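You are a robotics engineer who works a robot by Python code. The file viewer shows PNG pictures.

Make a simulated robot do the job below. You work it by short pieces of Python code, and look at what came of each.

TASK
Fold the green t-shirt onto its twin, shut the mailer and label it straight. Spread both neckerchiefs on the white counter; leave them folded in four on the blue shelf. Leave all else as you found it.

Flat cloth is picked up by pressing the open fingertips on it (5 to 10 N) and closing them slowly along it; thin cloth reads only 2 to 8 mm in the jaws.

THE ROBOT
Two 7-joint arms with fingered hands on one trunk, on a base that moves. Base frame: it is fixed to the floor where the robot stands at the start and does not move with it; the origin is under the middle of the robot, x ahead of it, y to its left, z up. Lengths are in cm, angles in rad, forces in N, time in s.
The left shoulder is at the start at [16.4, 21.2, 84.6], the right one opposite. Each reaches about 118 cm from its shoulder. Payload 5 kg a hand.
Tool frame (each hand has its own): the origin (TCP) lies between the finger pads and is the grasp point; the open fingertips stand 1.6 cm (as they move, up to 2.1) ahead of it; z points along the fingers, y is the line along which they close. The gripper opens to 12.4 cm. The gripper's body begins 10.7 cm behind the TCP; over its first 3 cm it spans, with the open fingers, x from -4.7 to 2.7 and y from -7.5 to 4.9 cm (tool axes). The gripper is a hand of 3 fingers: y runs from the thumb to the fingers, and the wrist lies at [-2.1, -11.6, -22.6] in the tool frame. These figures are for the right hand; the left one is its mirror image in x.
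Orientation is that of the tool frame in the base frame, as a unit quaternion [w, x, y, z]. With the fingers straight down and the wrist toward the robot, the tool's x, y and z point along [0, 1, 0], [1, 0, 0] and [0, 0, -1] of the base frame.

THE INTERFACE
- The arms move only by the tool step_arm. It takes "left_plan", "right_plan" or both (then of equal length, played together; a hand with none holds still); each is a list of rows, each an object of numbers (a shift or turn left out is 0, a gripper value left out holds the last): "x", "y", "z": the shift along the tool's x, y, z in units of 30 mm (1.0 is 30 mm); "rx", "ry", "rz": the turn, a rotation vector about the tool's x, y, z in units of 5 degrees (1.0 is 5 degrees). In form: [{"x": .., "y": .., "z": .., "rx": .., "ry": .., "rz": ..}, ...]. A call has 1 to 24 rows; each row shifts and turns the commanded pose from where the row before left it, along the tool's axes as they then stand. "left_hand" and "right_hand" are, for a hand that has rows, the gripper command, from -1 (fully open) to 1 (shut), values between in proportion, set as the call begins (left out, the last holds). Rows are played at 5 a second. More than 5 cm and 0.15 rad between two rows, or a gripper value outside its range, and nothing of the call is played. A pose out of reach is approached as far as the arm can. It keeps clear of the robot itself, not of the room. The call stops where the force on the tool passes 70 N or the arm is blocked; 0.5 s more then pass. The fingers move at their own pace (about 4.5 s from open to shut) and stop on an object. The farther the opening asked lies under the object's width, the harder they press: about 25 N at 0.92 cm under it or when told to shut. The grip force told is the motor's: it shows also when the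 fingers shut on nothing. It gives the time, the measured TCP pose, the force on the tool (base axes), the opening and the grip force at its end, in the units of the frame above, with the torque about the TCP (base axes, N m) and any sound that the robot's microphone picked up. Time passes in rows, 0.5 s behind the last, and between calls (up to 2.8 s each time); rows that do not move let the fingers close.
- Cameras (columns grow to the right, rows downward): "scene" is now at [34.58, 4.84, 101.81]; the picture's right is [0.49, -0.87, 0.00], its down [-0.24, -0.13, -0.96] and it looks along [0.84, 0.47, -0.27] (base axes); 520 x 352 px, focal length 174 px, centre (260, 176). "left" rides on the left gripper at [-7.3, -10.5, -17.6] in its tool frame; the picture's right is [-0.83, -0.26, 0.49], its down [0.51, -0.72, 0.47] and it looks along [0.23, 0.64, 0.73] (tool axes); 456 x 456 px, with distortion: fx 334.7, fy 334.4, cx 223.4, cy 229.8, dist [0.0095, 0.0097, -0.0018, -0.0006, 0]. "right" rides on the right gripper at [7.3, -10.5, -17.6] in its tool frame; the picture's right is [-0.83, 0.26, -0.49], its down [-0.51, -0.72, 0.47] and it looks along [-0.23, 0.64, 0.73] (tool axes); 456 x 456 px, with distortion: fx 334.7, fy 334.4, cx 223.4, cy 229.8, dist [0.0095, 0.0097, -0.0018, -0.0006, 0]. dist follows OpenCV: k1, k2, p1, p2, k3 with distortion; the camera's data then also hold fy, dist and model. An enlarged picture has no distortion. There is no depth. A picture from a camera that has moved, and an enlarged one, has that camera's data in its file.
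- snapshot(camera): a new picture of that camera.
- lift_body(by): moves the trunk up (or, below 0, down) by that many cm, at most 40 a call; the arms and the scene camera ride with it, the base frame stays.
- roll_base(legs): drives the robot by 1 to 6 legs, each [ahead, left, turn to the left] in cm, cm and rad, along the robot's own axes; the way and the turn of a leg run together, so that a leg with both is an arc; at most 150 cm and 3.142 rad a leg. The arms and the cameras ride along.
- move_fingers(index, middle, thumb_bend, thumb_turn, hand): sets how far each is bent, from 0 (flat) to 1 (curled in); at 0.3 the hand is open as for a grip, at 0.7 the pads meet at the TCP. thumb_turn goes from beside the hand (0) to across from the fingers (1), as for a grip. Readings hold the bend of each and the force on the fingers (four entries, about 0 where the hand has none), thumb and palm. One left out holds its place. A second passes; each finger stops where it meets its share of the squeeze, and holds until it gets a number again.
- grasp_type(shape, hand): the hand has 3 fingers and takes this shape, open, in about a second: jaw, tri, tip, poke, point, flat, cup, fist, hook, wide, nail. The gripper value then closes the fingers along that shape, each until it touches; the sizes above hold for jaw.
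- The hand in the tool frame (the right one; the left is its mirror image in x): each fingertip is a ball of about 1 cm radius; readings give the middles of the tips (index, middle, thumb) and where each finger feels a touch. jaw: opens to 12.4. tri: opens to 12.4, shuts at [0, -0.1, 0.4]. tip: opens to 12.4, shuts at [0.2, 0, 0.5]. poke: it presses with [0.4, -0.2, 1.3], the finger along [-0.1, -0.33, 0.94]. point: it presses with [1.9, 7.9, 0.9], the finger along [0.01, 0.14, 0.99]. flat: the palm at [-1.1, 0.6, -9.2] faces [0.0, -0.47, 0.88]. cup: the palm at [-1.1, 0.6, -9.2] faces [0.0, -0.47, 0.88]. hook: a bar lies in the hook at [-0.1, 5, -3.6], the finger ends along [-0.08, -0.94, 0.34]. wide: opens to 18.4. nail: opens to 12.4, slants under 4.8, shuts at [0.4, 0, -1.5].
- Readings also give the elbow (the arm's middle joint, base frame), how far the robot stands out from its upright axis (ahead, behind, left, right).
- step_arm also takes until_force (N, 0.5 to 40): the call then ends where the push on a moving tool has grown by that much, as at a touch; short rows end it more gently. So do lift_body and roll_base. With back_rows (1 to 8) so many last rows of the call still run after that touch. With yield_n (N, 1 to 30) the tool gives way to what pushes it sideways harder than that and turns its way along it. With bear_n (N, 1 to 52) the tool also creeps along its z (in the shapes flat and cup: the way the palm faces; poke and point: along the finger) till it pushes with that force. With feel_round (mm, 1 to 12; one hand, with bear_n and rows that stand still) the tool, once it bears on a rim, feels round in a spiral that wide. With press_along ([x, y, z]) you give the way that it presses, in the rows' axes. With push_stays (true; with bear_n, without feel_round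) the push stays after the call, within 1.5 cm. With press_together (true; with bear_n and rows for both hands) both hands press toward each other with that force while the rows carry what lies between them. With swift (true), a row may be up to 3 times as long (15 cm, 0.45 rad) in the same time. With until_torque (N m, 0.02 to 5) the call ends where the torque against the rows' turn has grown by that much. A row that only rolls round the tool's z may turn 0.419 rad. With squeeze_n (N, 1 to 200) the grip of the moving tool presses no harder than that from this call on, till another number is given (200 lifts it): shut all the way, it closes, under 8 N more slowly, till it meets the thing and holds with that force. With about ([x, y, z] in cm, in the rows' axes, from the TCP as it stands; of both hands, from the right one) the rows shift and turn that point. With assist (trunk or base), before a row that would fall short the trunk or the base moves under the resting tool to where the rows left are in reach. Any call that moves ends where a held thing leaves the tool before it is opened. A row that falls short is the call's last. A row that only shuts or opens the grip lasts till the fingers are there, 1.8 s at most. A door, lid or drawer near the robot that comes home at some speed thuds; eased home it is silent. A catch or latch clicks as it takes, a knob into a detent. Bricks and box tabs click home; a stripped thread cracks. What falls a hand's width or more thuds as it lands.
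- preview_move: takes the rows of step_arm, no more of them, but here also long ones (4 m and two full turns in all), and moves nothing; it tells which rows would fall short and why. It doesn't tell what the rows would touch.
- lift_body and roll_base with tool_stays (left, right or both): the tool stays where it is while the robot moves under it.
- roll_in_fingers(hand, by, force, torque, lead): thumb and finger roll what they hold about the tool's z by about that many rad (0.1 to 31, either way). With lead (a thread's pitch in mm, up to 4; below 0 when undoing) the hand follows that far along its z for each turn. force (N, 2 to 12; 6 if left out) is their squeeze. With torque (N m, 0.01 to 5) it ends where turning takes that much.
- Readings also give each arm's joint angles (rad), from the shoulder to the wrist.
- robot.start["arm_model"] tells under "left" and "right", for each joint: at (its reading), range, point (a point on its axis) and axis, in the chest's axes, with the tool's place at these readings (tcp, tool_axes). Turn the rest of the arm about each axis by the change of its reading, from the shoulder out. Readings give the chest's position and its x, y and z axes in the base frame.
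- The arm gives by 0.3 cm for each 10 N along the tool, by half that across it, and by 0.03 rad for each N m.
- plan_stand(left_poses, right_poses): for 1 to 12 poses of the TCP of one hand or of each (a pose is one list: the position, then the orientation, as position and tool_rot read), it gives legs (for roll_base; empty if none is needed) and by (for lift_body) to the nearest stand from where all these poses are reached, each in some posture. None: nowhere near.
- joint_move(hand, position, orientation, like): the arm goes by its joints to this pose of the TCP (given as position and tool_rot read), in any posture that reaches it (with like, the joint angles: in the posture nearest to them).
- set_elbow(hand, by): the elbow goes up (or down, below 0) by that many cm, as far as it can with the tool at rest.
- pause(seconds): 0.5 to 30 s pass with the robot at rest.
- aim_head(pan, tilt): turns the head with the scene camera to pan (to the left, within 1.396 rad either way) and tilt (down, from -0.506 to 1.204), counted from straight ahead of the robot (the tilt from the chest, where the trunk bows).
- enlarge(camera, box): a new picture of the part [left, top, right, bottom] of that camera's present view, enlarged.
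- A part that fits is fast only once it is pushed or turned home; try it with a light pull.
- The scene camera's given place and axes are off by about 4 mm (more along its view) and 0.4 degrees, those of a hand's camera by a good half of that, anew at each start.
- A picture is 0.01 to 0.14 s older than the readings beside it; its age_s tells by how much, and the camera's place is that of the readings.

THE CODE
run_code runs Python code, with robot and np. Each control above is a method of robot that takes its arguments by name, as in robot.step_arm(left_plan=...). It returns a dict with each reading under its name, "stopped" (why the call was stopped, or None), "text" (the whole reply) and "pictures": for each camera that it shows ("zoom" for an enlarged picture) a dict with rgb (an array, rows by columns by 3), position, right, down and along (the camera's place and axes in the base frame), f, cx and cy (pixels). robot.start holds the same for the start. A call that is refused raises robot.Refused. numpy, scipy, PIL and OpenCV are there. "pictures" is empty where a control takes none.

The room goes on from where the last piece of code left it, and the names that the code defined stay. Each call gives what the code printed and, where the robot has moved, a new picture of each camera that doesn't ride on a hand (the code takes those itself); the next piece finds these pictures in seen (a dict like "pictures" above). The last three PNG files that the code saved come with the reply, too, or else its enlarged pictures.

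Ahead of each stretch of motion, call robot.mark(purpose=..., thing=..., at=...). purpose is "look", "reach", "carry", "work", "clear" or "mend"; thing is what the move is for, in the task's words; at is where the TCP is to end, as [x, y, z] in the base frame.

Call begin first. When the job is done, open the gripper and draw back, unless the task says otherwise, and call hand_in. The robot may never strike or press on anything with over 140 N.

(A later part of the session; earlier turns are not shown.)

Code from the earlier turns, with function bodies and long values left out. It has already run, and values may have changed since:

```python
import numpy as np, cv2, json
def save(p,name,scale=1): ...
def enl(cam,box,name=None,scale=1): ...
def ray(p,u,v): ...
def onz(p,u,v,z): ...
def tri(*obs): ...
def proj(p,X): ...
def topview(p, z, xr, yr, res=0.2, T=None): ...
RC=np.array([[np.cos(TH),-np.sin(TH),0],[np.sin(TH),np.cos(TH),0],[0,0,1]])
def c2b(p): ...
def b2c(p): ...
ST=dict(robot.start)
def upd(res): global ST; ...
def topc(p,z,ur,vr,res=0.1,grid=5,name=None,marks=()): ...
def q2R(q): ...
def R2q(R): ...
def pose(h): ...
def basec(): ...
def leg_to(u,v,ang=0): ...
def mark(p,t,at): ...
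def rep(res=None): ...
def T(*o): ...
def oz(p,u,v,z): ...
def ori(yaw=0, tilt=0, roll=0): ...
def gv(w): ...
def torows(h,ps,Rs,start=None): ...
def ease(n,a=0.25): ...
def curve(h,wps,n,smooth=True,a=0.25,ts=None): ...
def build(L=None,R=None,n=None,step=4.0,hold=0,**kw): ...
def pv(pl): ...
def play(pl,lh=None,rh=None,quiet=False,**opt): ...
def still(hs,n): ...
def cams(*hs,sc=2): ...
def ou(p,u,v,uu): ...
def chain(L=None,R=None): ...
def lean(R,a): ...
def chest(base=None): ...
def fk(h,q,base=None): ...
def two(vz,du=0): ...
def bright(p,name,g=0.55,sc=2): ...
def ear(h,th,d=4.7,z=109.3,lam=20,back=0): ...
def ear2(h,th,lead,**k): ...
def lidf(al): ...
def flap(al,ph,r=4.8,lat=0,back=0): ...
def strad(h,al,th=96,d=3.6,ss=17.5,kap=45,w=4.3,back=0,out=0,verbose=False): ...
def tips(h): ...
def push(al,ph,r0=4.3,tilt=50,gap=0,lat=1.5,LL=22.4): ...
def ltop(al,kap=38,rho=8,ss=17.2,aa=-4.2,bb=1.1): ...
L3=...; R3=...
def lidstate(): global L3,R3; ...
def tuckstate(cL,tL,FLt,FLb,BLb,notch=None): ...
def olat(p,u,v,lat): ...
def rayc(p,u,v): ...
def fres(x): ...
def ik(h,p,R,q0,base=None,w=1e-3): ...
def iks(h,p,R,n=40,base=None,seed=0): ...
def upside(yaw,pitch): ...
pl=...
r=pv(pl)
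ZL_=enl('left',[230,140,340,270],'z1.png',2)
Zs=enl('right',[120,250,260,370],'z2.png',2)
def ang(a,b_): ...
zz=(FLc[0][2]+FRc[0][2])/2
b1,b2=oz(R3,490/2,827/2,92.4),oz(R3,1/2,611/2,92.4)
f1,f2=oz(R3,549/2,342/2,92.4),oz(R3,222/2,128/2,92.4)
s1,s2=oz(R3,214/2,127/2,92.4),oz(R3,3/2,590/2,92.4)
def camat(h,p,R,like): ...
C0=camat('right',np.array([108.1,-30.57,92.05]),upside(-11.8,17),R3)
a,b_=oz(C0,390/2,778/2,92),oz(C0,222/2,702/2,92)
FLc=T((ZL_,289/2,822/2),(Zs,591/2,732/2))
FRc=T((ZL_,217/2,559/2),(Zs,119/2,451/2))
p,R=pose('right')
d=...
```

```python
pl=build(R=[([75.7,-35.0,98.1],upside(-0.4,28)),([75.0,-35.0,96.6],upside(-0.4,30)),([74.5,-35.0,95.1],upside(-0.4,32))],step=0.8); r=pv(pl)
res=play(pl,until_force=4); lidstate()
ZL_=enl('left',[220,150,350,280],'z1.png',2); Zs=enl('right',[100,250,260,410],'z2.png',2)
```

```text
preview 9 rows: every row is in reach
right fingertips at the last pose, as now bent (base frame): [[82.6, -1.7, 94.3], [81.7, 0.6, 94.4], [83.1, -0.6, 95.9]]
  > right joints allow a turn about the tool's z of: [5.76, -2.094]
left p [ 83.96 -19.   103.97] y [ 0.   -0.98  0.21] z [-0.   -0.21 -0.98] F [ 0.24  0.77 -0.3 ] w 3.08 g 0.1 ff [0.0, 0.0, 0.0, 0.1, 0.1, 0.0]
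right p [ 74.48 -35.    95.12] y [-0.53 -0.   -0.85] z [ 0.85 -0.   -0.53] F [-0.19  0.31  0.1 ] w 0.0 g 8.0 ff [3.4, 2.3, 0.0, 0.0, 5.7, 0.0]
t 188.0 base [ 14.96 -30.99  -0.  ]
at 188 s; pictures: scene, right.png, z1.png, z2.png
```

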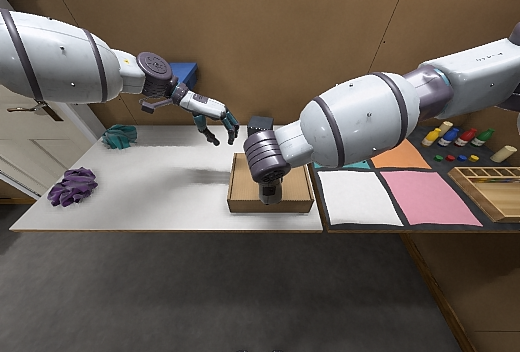

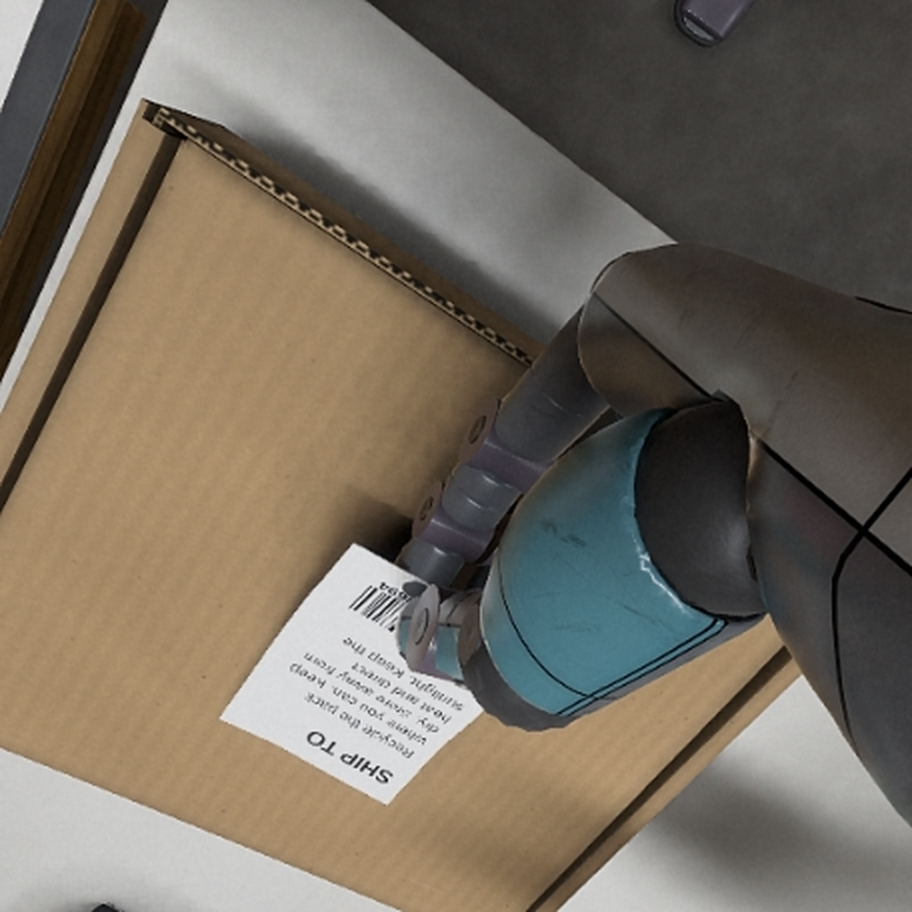

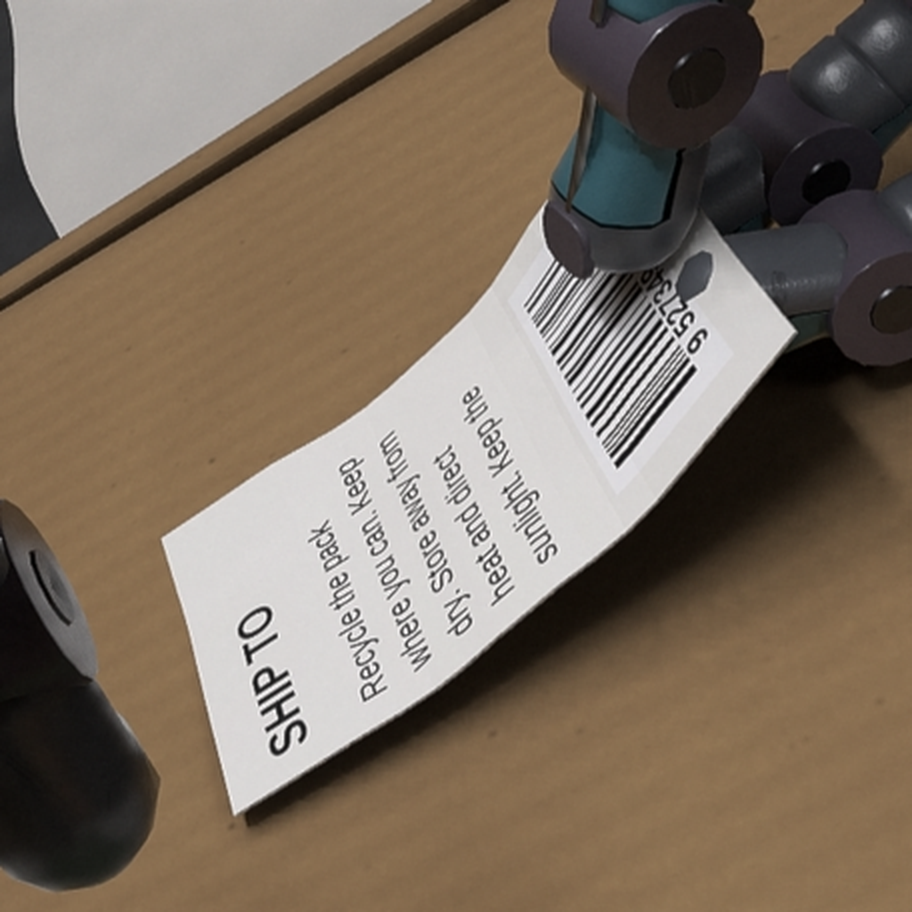

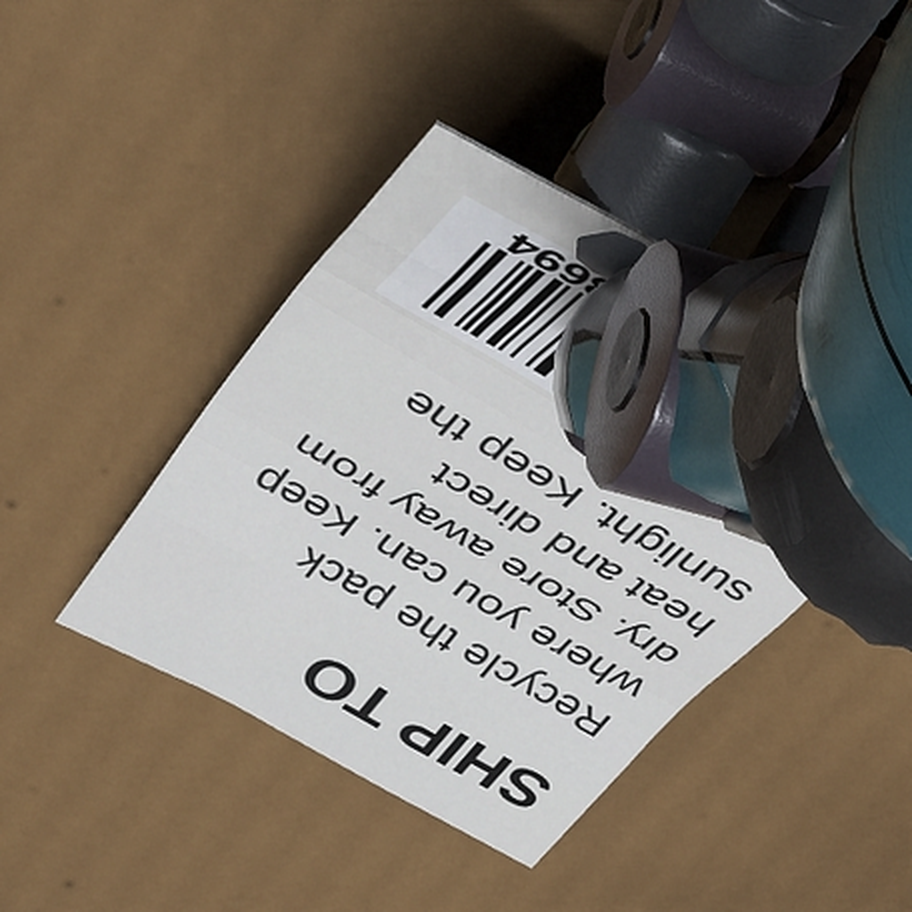

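```python
FLc=T((ZL_,235/2,815/2),(Zs,531/2,868/2)); FRc=T((ZL_,162/2,540/2),(Zs,55/2,622/2)); print(FLc,FRc,ang(FLc[0],FRc[0]))
print('R only',ang(oz(Zs,531/2,868/2,92.9),oz(Zs,55/2,622/2,92.7)),'L only',ang(oz(ZL_,235/2,815/2,92.9),oz(ZL_,162/2,540/2,92.7)))
k1=T((ZL_,372/2,697/2),(Zs,606/2,722/2));k2=T((ZL_,347/2,460/2),(Zs,259/2,478/2));print(k1,k2)
kr=T((ZL_,490/2,291/2),(Zs,315/2,266/2)); print('kinkR',kr); d=FRc[0]-kr[0]; print('right edge',np.degrees(np.arctan2(d[1],d[0])))
b1,b2=oz(R3,400/2,911/2,92.4),oz(R3,1/2,747/2,92.4); print('lid back',b1,b2,ang(b1,b2))
f1,f2=oz(R3,530/2,364/2,92.4),oz(R3,187/2,140/2,92.4); print('lid front',f1,f2,ang(f1,f2))
s1,s2=oz(R3,181/2,140/2,92.4),oz(R3,1/2,505/2,92.4); d=s2-s1; print('side',s1,s2,np.degrees(np.arctan2(d[1],d[0])))
print('L cam left rim',oz(L3,510/2,704/2,92.4),oz(L3,905/2,517/2,92.4))
```

```text
(array([ 84.64, -31.05,  93.32]), [0.07, 0.07]) (array([ 84.51, -38.53,  92.97]), [0.11, 0.11]) -1.0351304049920782
R only -1.7149652152680381 L only -1.712116432925246
(array([ 81.82, -31.66,  93.46]), [0.01, 0.01]) (array([ 80.79, -37.45,  93.26]), [0.13, 0.13])
kinkR (array([ 77.21, -38.53,  93.99]), [0.13, 0.13])
right edge 0.002509079518597558
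lid back [ 90.76 -26.63  92.4 ] [ 90.8  -44.88  92.4 ] 0.12668524861706726
lid front [ 67.21 -36.62  92.4 ] [ 67.38 -48.39  92.4 ] 0.8376743650260405
side [ 67.47 -48.53  92.4 ] [ 80.88 -48.63  92.4 ] -0.4449438979138232
L cam left rim [ 87.27 -22.02  92.4 ] [ 68.9  -21.82  92.4 ]
at 188 s; pictures: none, as the robot has not moved
```

```python
Rp=ori(-90,1)
mark('work','label',[82.6,-34.8,93.9])
pl=build(L=[([83,-31,100],ori(-90,5)),([82.6,-34.8,95.2],Rp)],step=3); r=pv(pl)
r2=chain(L=[([83,-31,100],ori(-90,5)),([82.6,-34.8,93.8],Rp),([74.2,-34.8,93.8],Rp)])
if 'every row is in reach' in r['text'] and 'every row is in reach' in r2['text']:
    res=play(pl,quiet=True)
    res=play(still(['left'],8),bear_n=8); print(tips('left')); lidstate()
```

```text
preview 9 rows: every row is in reach
left fingertips at the last pose, as now bent (base frame): [[89.8, 0.3, 94.7], [92.0, 1.2, 94.7], [88.5, 5.1, 94.9]]
every row is in reach
left fingertips at the last pose, as now bent (base frame): [[82.2, -3.2, 93.3], [84.3, -2.3, 93.3], [80.9, 1.6, 93.4]]
  > left joints allow a turn about the tool's z of: [0.175, -0.175]
left p [ 82.69 -34.82  94.26] y [-0.   -1.    0.01] z [ 0.01 -0.01 -1.  ] F [-0.01  0.22  8.1 ] w 3.08 g 0.0 ff [0.0, 0.0, 0.0, 0.1, 8.4, 0.0]
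right p [ 74.47 -34.99  95.09] y [-0.53 -0.   -0.85] z [ 0.85 -0.01 -0.53] F [ 0.99  1.2  -0.4 ] w 0.0 g 7.9 ff [3.4, 2.8, 0.0, 0.0, 5.5, 0.0]
t 192.3 base [ 14.96 -30.99  -0.  ]
[[ 81.91 -37.14  93.78]
 [ 84.23 -37.34  93.79]
 [ 82.7  -32.16  93.98]]
at 192 s; pictures: scene, left.png, right.png
```

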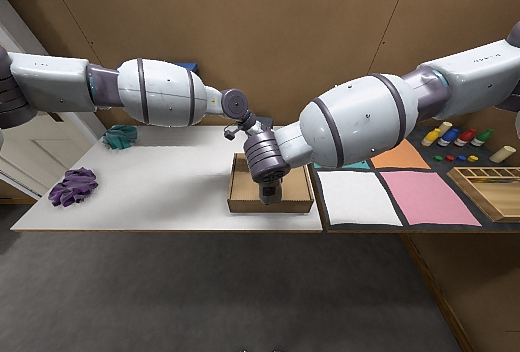

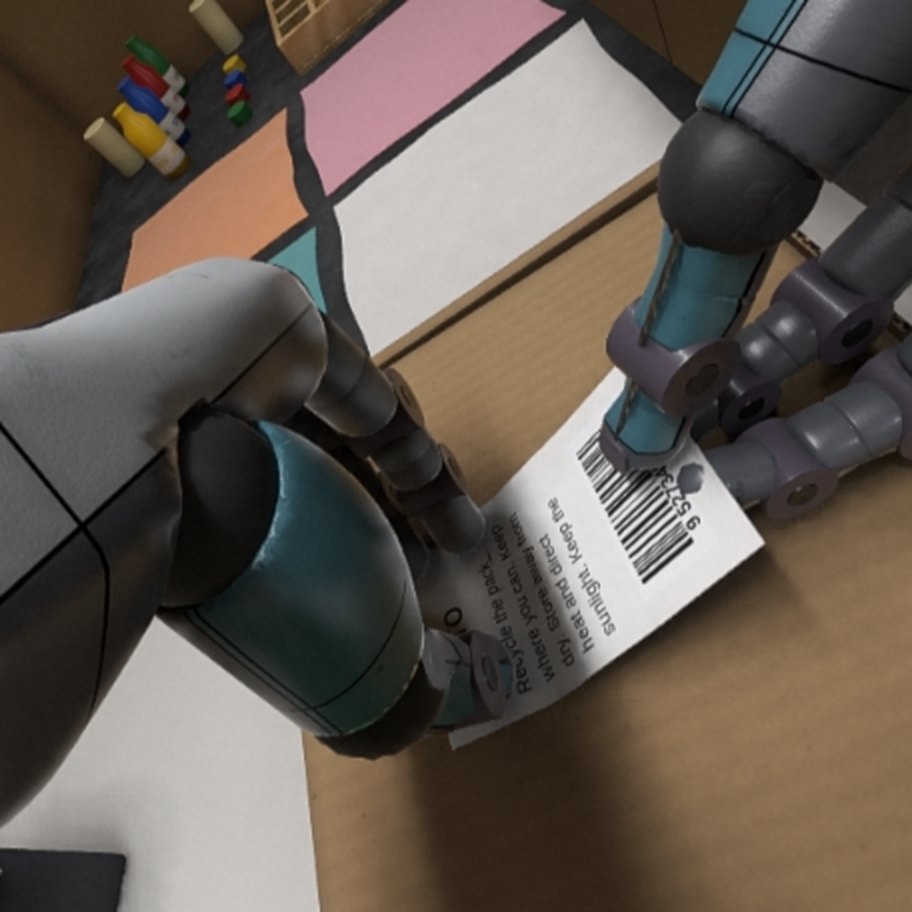

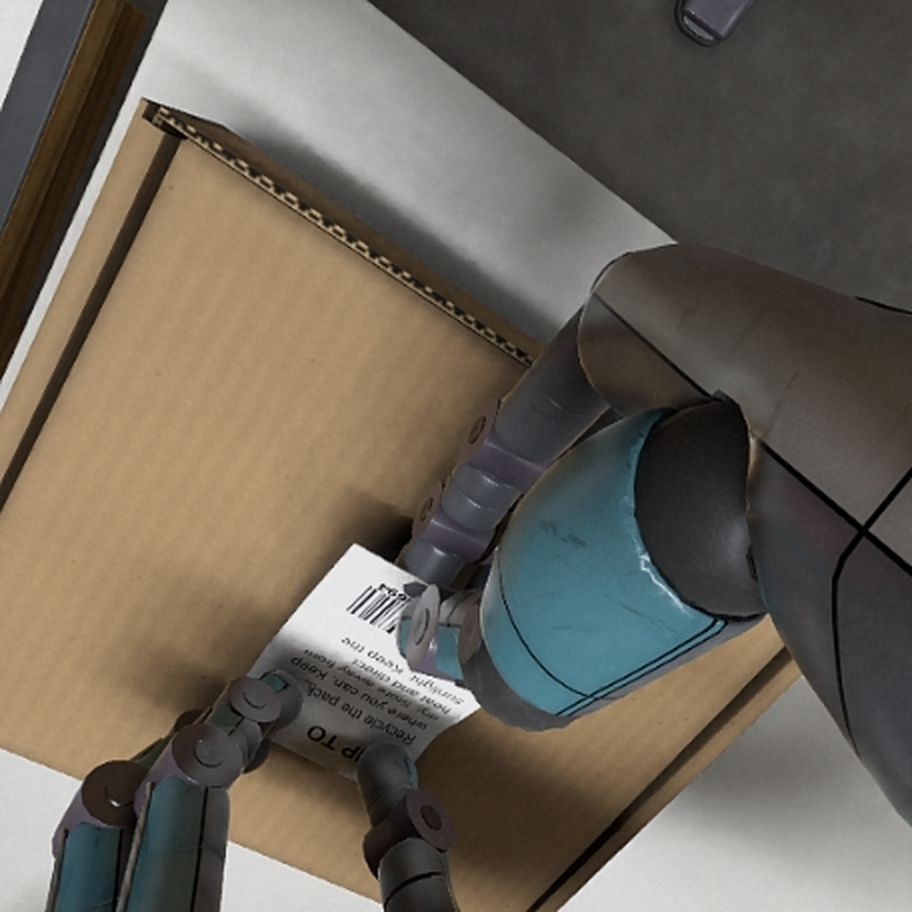

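```python
import inspect
print(pose('left')); print(pose('right')); print(tips('left')); print(tips('right'))
cams('left','right')
```

```text
(array([ 82.69, -34.82,  94.26]), array([[ 1.  , -0.  ,  0.01],
       [-0.  , -1.  , -0.01],
       [ 0.01,  0.01, -1.  ]]))
(array([ 74.47, -34.99,  95.09]), array([[-0.  , -0.53,  0.85],
       [-1.  , -0.  , -0.01],
       [ 0.01, -0.85, -0.53]]))
[[ 81.91 -37.14  93.78]
 [ 84.23 -37.34  93.79]
 [ 82.7  -32.16  93.98]]
[[ 74.55 -35.9   94.34]
 [ 74.57 -33.55  94.36]
 [ 75.37 -35.09  95.84]]
at 192 s; pictures: left.png, right.png
```

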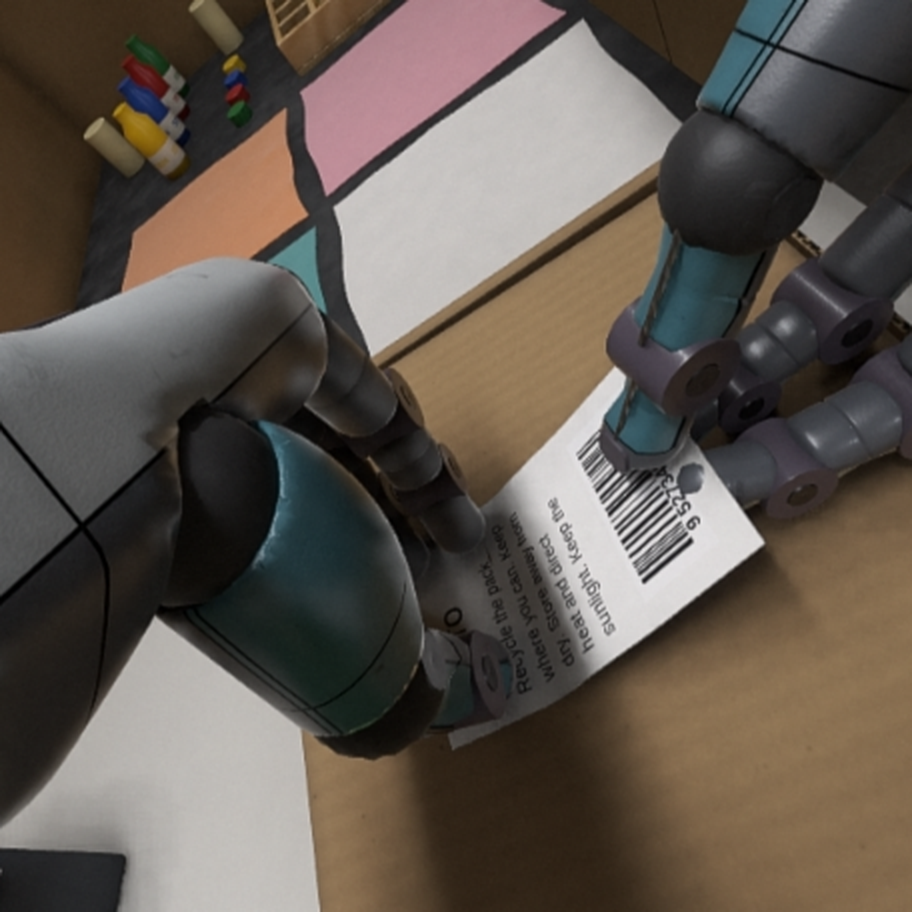

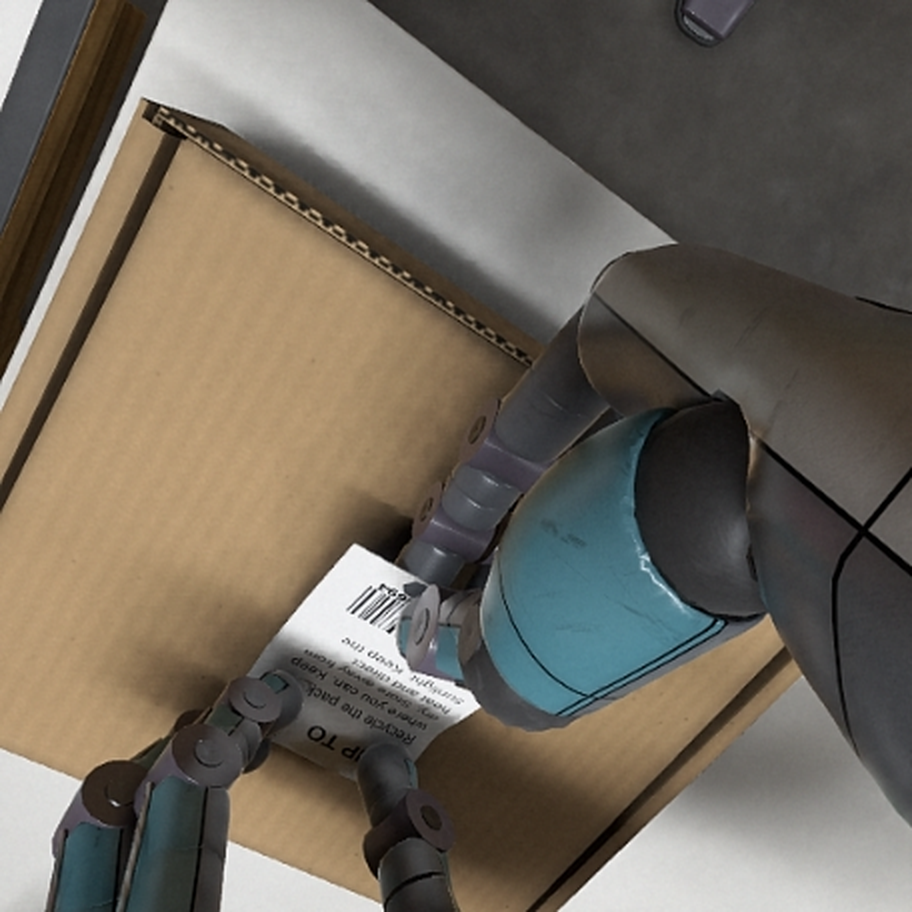

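```python
print({k:v for k,v in ST.items() if 'right' in k and ('bend' in k or 'finger' in k or 'open' in k or 'grip' in k or 'joint' in k)})
pR,RR=pose('right')
pl=build(R=[(pR+np.array([-2.5,0,0.3]),RR),(pR+np.array([-7,-1,3.5]),RR)],step=1.5)
pv(pl)
```

```text
{'right_grip_force': 7.9, 'right_bend': [0.71, 0.71, 0.69, 1.0], 'right_finger forces': [3.4, 2.8, 0.0, 0.0, 5.5, 0.0], 'right_fingertips': [[0.9, 0.6, 0.46], [-1.45, 0.56, 0.46], [0.1, -1.11, 0.37]], 'right_joint angles': [2.25, 0.531, -2.025, 2.286, 1.115, -1.276, -1.29], "right joints allow a turn about the tool's z of": [5.76, -2.094]}
preview 7 rows: every row is in reach
right fingertips at the last pose, as now bent (base frame): [[76.7, -5.4, 97.9], [75.8, -3.2, 97.8], [77.1, -4.4, 99.4]]
at 192 s; pictures: scene
```

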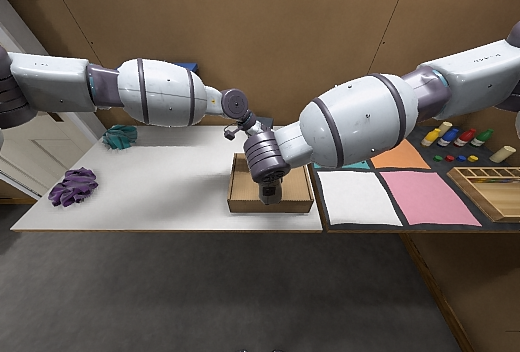

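```python
mark('clear','label',pR+np.array([-7,-1,3.5]))
r=upd(robot.move_fingers(thumb_bend=0.58,hand='right')); rep(r)
r=play(pl,until_force=6)
L3,R3=cams('left','right')
```

```text
left p [ 82.67 -34.82  94.29] y [-0.   -1.    0.01] z [ 0.01 -0.01 -1.  ] F [ 0.02 -0.45  7.1 ] w 2.97 g 0.1 ff [0.1, 0.0, 0.0, 0.0, 7.4, 0.0]
right p [ 74.44 -35.01  95.12] y [-0.53 -0.   -0.85] z [ 0.85 -0.01 -0.53] F [0.52 0.64 0.1 ] w 2.04 g 0.2 ff [0.5, 0.2, 0.1, 0.1, 0.0, 0.1]
t 193.5 base [ 14.96 -30.99  -0.  ]
  > right joints allow a turn about the tool's z of: [0.349, -2.269]
left p [ 82.68 -34.76  94.26] y [-0.   -1.    0.01] z [ 0.01 -0.01 -1.  ] F [0.68 1.01 7.5 ] w 2.96 g 0.1 ff [0.1, 0.0, 0.1, 0.0, 7.7, 0.1]
right p [ 67.49 -36.01  98.67] y [-0.53 -0.   -0.85] z [ 0.85 -0.   -0.53] F [-0.4  -0.15 -0.3 ] w 2.36 g 0.1 ff [0.1, 0.1, 0.0, 0.1, 0.1, 0.0]
t 197.4 base [ 14.96 -30.99  -0.  ]
at 197 s; pictures: scene, left.png, right.png
```

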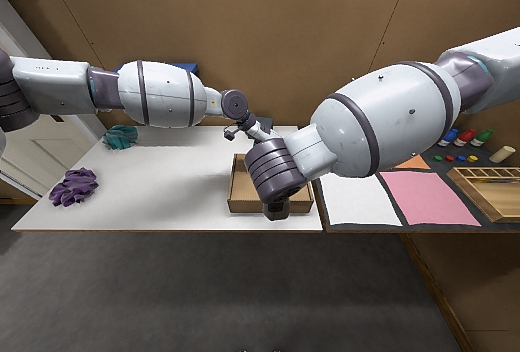

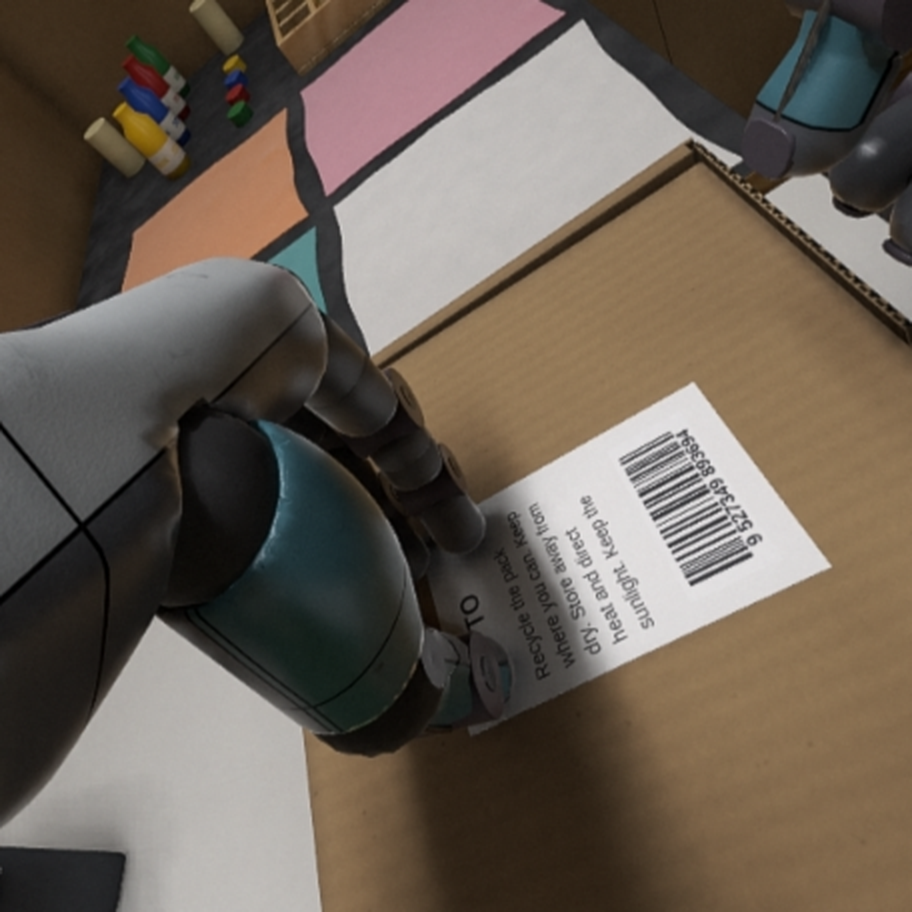

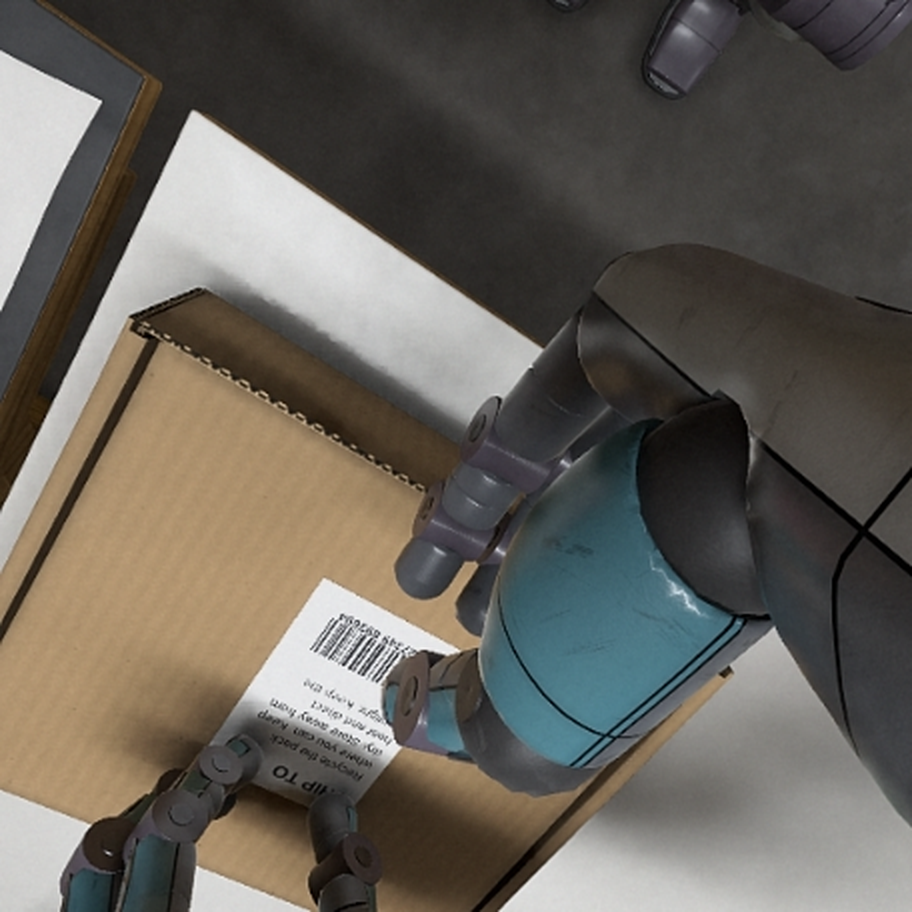

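```python
a=topc(L3,92.6,(62,95),(-54,-16),res=0.05,grid=5,name='a.png')
b=topc(R3,92.6,(62,95),(-54,-16),res=0.05,grid=5,name='b.png')
for nm,pic,pts in (('L',L3,[(693,381),(831,567),(472,736),(693,141)]),('R',R3,[(324,577),(222,722),(130,320),(733,672)])):
    print(nm,[np.round(oz(pic,u/2,v/2,92.6),2) for u,v in pts])
print(T((L3,693/2,381/2),(R3,324/2,577/2)))
```

```text
L [array([ 72.45, -38.52,  92.6 ]), array([ 72.59, -30.93,  92.6 ]), array([ 83.88, -31.12,  92.6 ]), array([ 66.61, -49.33,  92.6 ])]
R [array([ 72.58, -38.59,  92.6 ]), array([ 81.61, -38.66,  92.6 ]), array([ 67.14, -49.56,  92.6 ]), array([ 66.98, -20.62,  92.6 ])]
(array([ 72.5 , -38.56,  92.62]), [0.07, 0.07])
at 197 s; pictures: a.png, b.png
```

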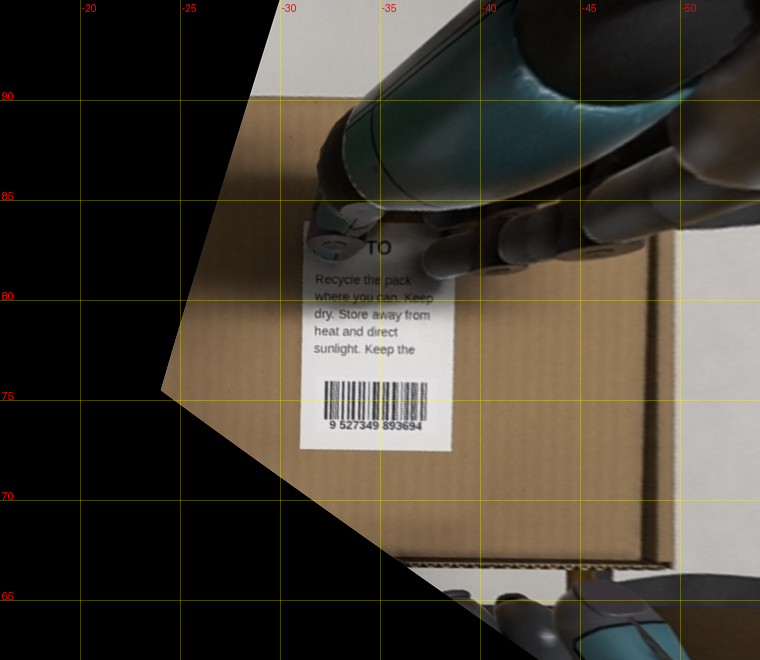

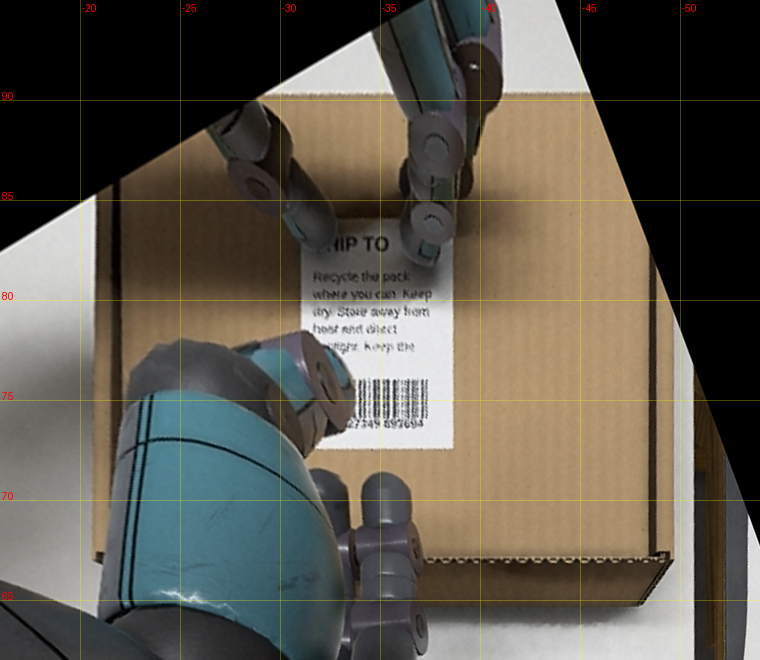

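```python
pR,RR=pose('right')
tgt=np.array([69.5,-45.3,95.2])
pl=build(R=[(np.array([68.3,-42,97.6]),RR),(tgt,RR)],step=2.5)
r=pv(pl)
if 'every row is in reach' in r['text']:
    mark('reach','mailer (hold it down)',tgt-np.array([0,0,0.8]))
    r=play(pl,until_force=5)
    pa=(RR.T@np.array([0,0,-1.0])).round(3).tolist()
    r=play(still(['right'],8),bear_n=10,press_along=pa,push_stays=True)
    L3,R3=cams('left','right')
```

```text
preview 6 rows: every row is in reach
right fingertips at the last pose, as now bent (base frame): [[82.3, -13.1, 94.3], [81.4, -10.8, 94.4], [83.6, -11.4, 97.5]]
  > right joints allow a turn about the tool's z of: [0.524, -1.745]
left p [ 82.74 -34.74  94.19] y [-0.01 -1.    0.01] z [ 0.01 -0.01 -1.  ] F [1.93 1.09 6.  ] w 3.19 g 0.0 ff [0.1, 0.0, 0.0, 0.1, 5.9, 0.0]
right p [ 69.46 -45.29  95.17] y [-0.53 -0.   -0.85] z [ 0.85 -0.01 -0.53] F [0.22 0.01 0.3 ] w 2.36 g 0.1 ff [0.0, 0.0, 0.0, 0.1, 0.1, 0.1]
t 202.0 base [ 14.96 -30.99  -0.  ]
  > right joints allow a turn about the tool's z of: [0.524, -1.745]
left p [ 82.69 -34.72  94.23] y [-0.01 -1.    0.01] z [ 0.01 -0.01 -1.  ] F [2.31 0.48 5.3 ] w 3.02 g 0.1 ff [0.0, 0.0, 0.0, 0.0, 5.9, 0.0]
right p [ 69.29 -45.2   94.47] y [-0.53 -0.   -0.85] z [ 0.85 -0.   -0.53] F [-2.31  0.95  6.5 ] w 2.36 g 2.8 ff [0.0, 6.1, 0.0, 0.0, 0.0, 0.0]
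t 203.8 base [ 14.96 -30.99  -0.  ]
at 204 s; pictures: scene, left.png, right.png
```

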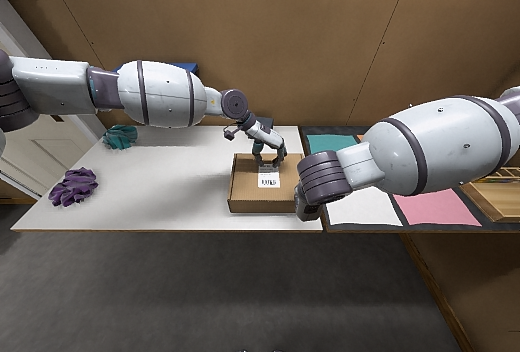

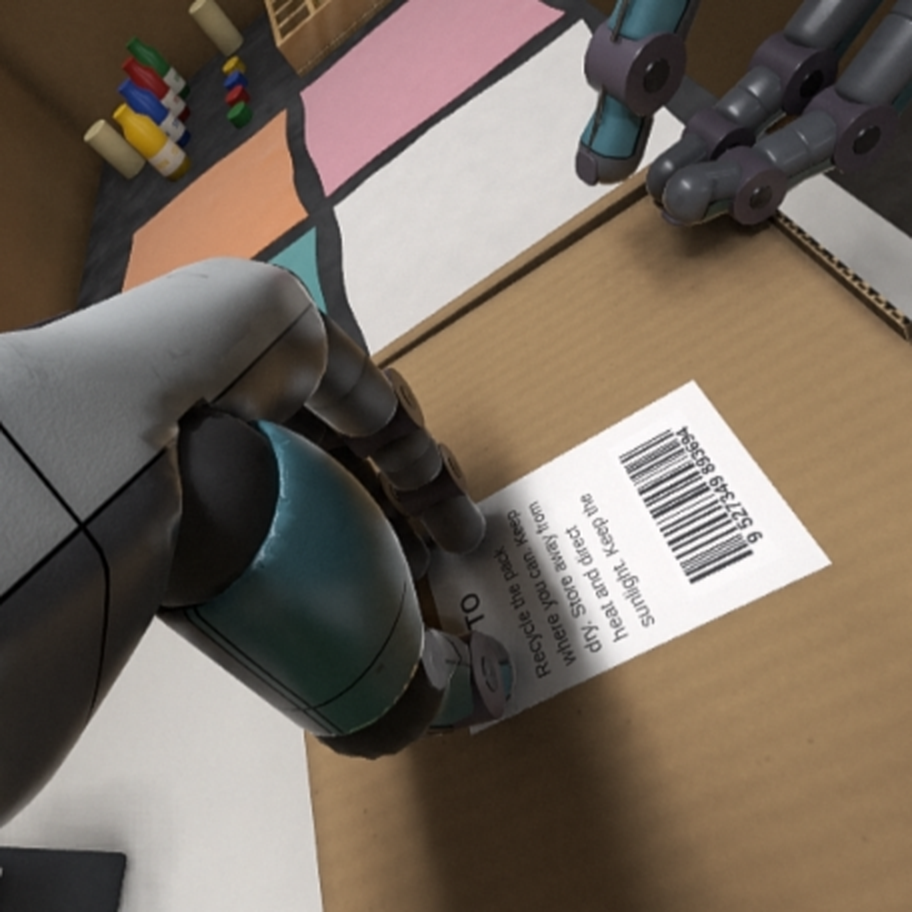

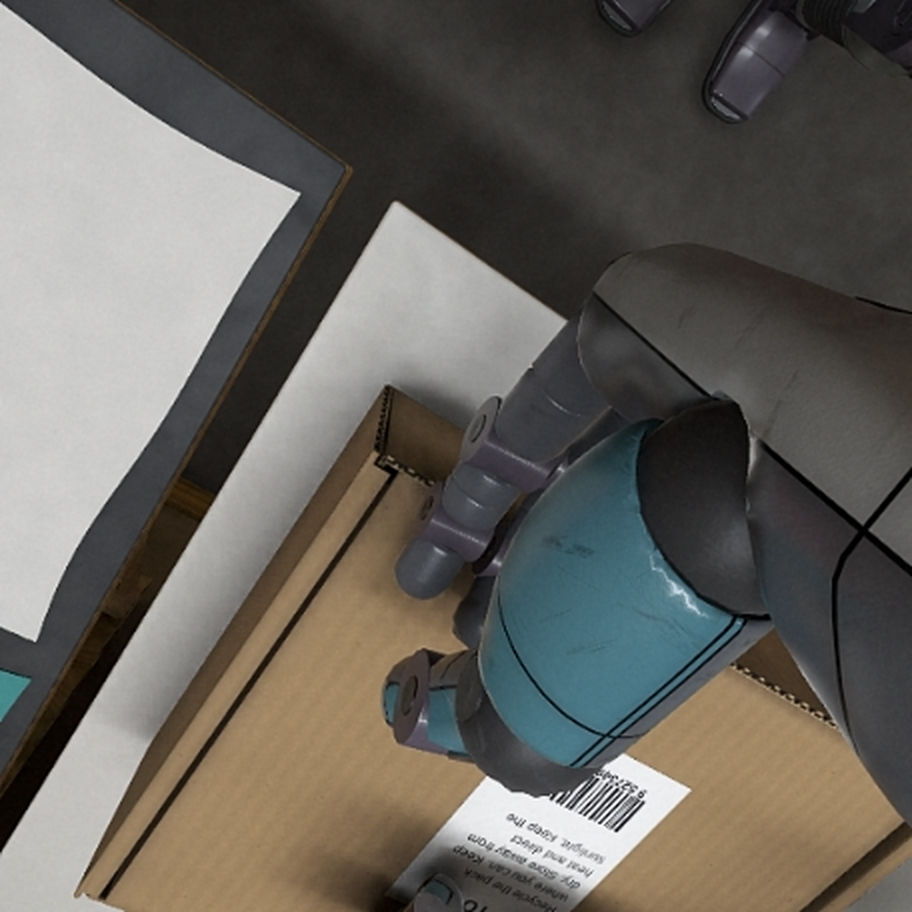

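```python
pL,RL=pose('left')
R1=ori(-90,-2.5)
mark('work','label (smooth it down)',[73.8,-34.8,94.2])
pl=build(L=[(pL+np.array([0,-0.05,0]),R1)],n=2,hold=3)
pl2={'left':[{'x':-0.28}]*3}
pl={'left':pl['left']+pl2['left']}
r=play(pl,bear_n=7)
L3,R3=cams('left','right')
b=topc(R3,92.6,(62,95),(-54,-16),res=0.05,grid=5,name='b.png')
a=topc(L3,92.6,(62,95),(-54,-16),res=0.05,grid=5,name='a.png')
```

```text
> left joints allow a turn about the tool's z of: [0.175, -0.175]
left p [ 80.11 -34.84  94.14] y [ 0.01 -1.   -0.04] z [-0.    0.04 -1.  ] F [1.79 0.06 5.5 ] w 3.07 g 0.1 ff [5.2, 1.1, 0.1, 0.0, 0.1, 0.0]
right p [ 69.17 -45.19  94.  ] y [-0.53 -0.   -0.85] z [ 0.85 -0.   -0.53] F [-2.88  1.87  8.8 ] w 2.2 g 4.5 ff [2.2, 6.6, 0.0, 0.0, 0.1, 0.0]
t 205.9 base [ 14.96 -30.99  -0.  ]
at 206 s; pictures: scene, right.png, b.png, a.png
```

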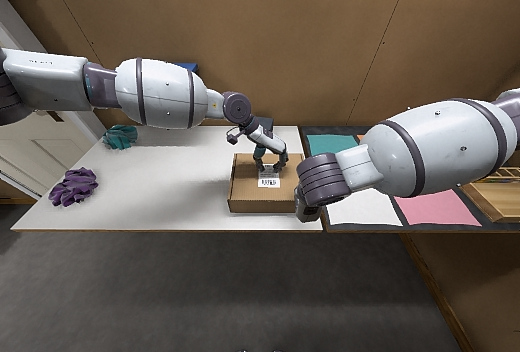

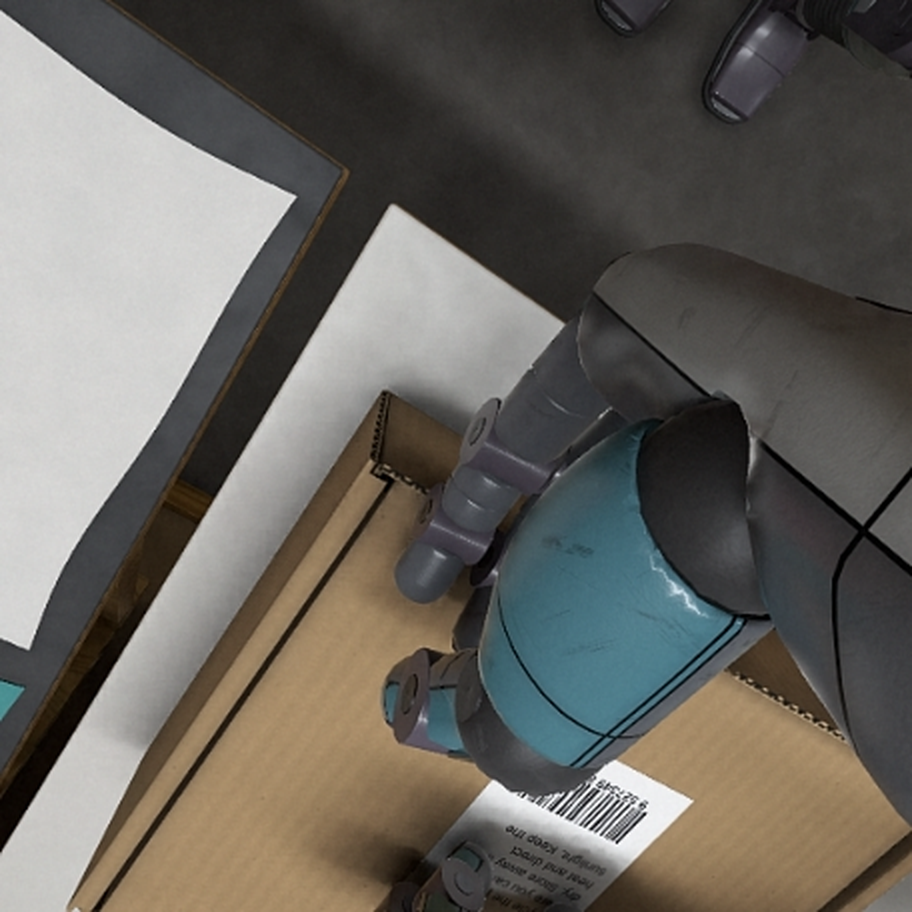

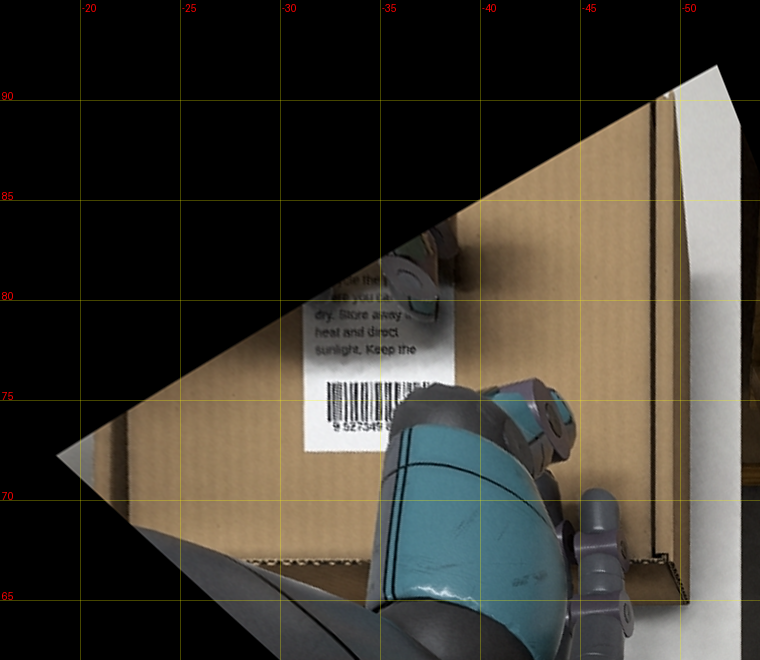

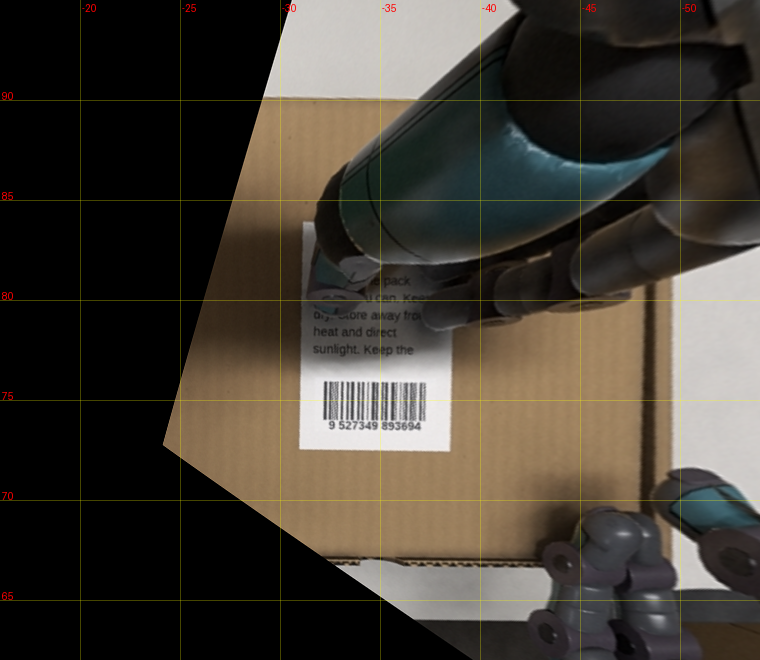

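```python
pL,RL=pose('left')
R1=ori(-90,-0.7)
pl=build(L=[(np.array([79.2,-34.8,pL[2]]),R1),(np.array([73.6,-34.8,pL[2]]),R1)],n=9,hold=1)
r=pv(pl)
if 'every row is in reach' in r['text']:
    r=play(pl,bear_n=9)
L3,R3=cams('left','right')
```

```text
preview 10 rows: every row is in reach
left fingertips at the last pose, as now bent (base frame): [[81.7, -3.5, 93.3], [83.8, -2.6, 93.3], [80.2, 1.4, 93.5]]
  > left joints allow a turn about the tool's z of: [0.524, -0.175]
left p [ 73.66 -34.84  93.91] y [-0.01 -1.   -0.01] z [ 0.    0.01 -1.  ] F [3.31 0.02 7.  ] w 3.14 g 0.1 ff [5.0, 0.1, 0.0, 0.0, 2.5, 0.0]
right p [ 69.15 -45.23  93.8 ] y [-0.53 -0.   -0.85] z [ 0.85 -0.   -0.53] F [-4.38  1.24  9.5 ] w 1.91 g 4.7 ff [3.6, 6.2, 0.0, 0.1, 0.1, 0.1]
t 208.4 base [ 14.96 -30.99  -0.  ]
at 208 s; pictures: scene, left.png, right.png
```

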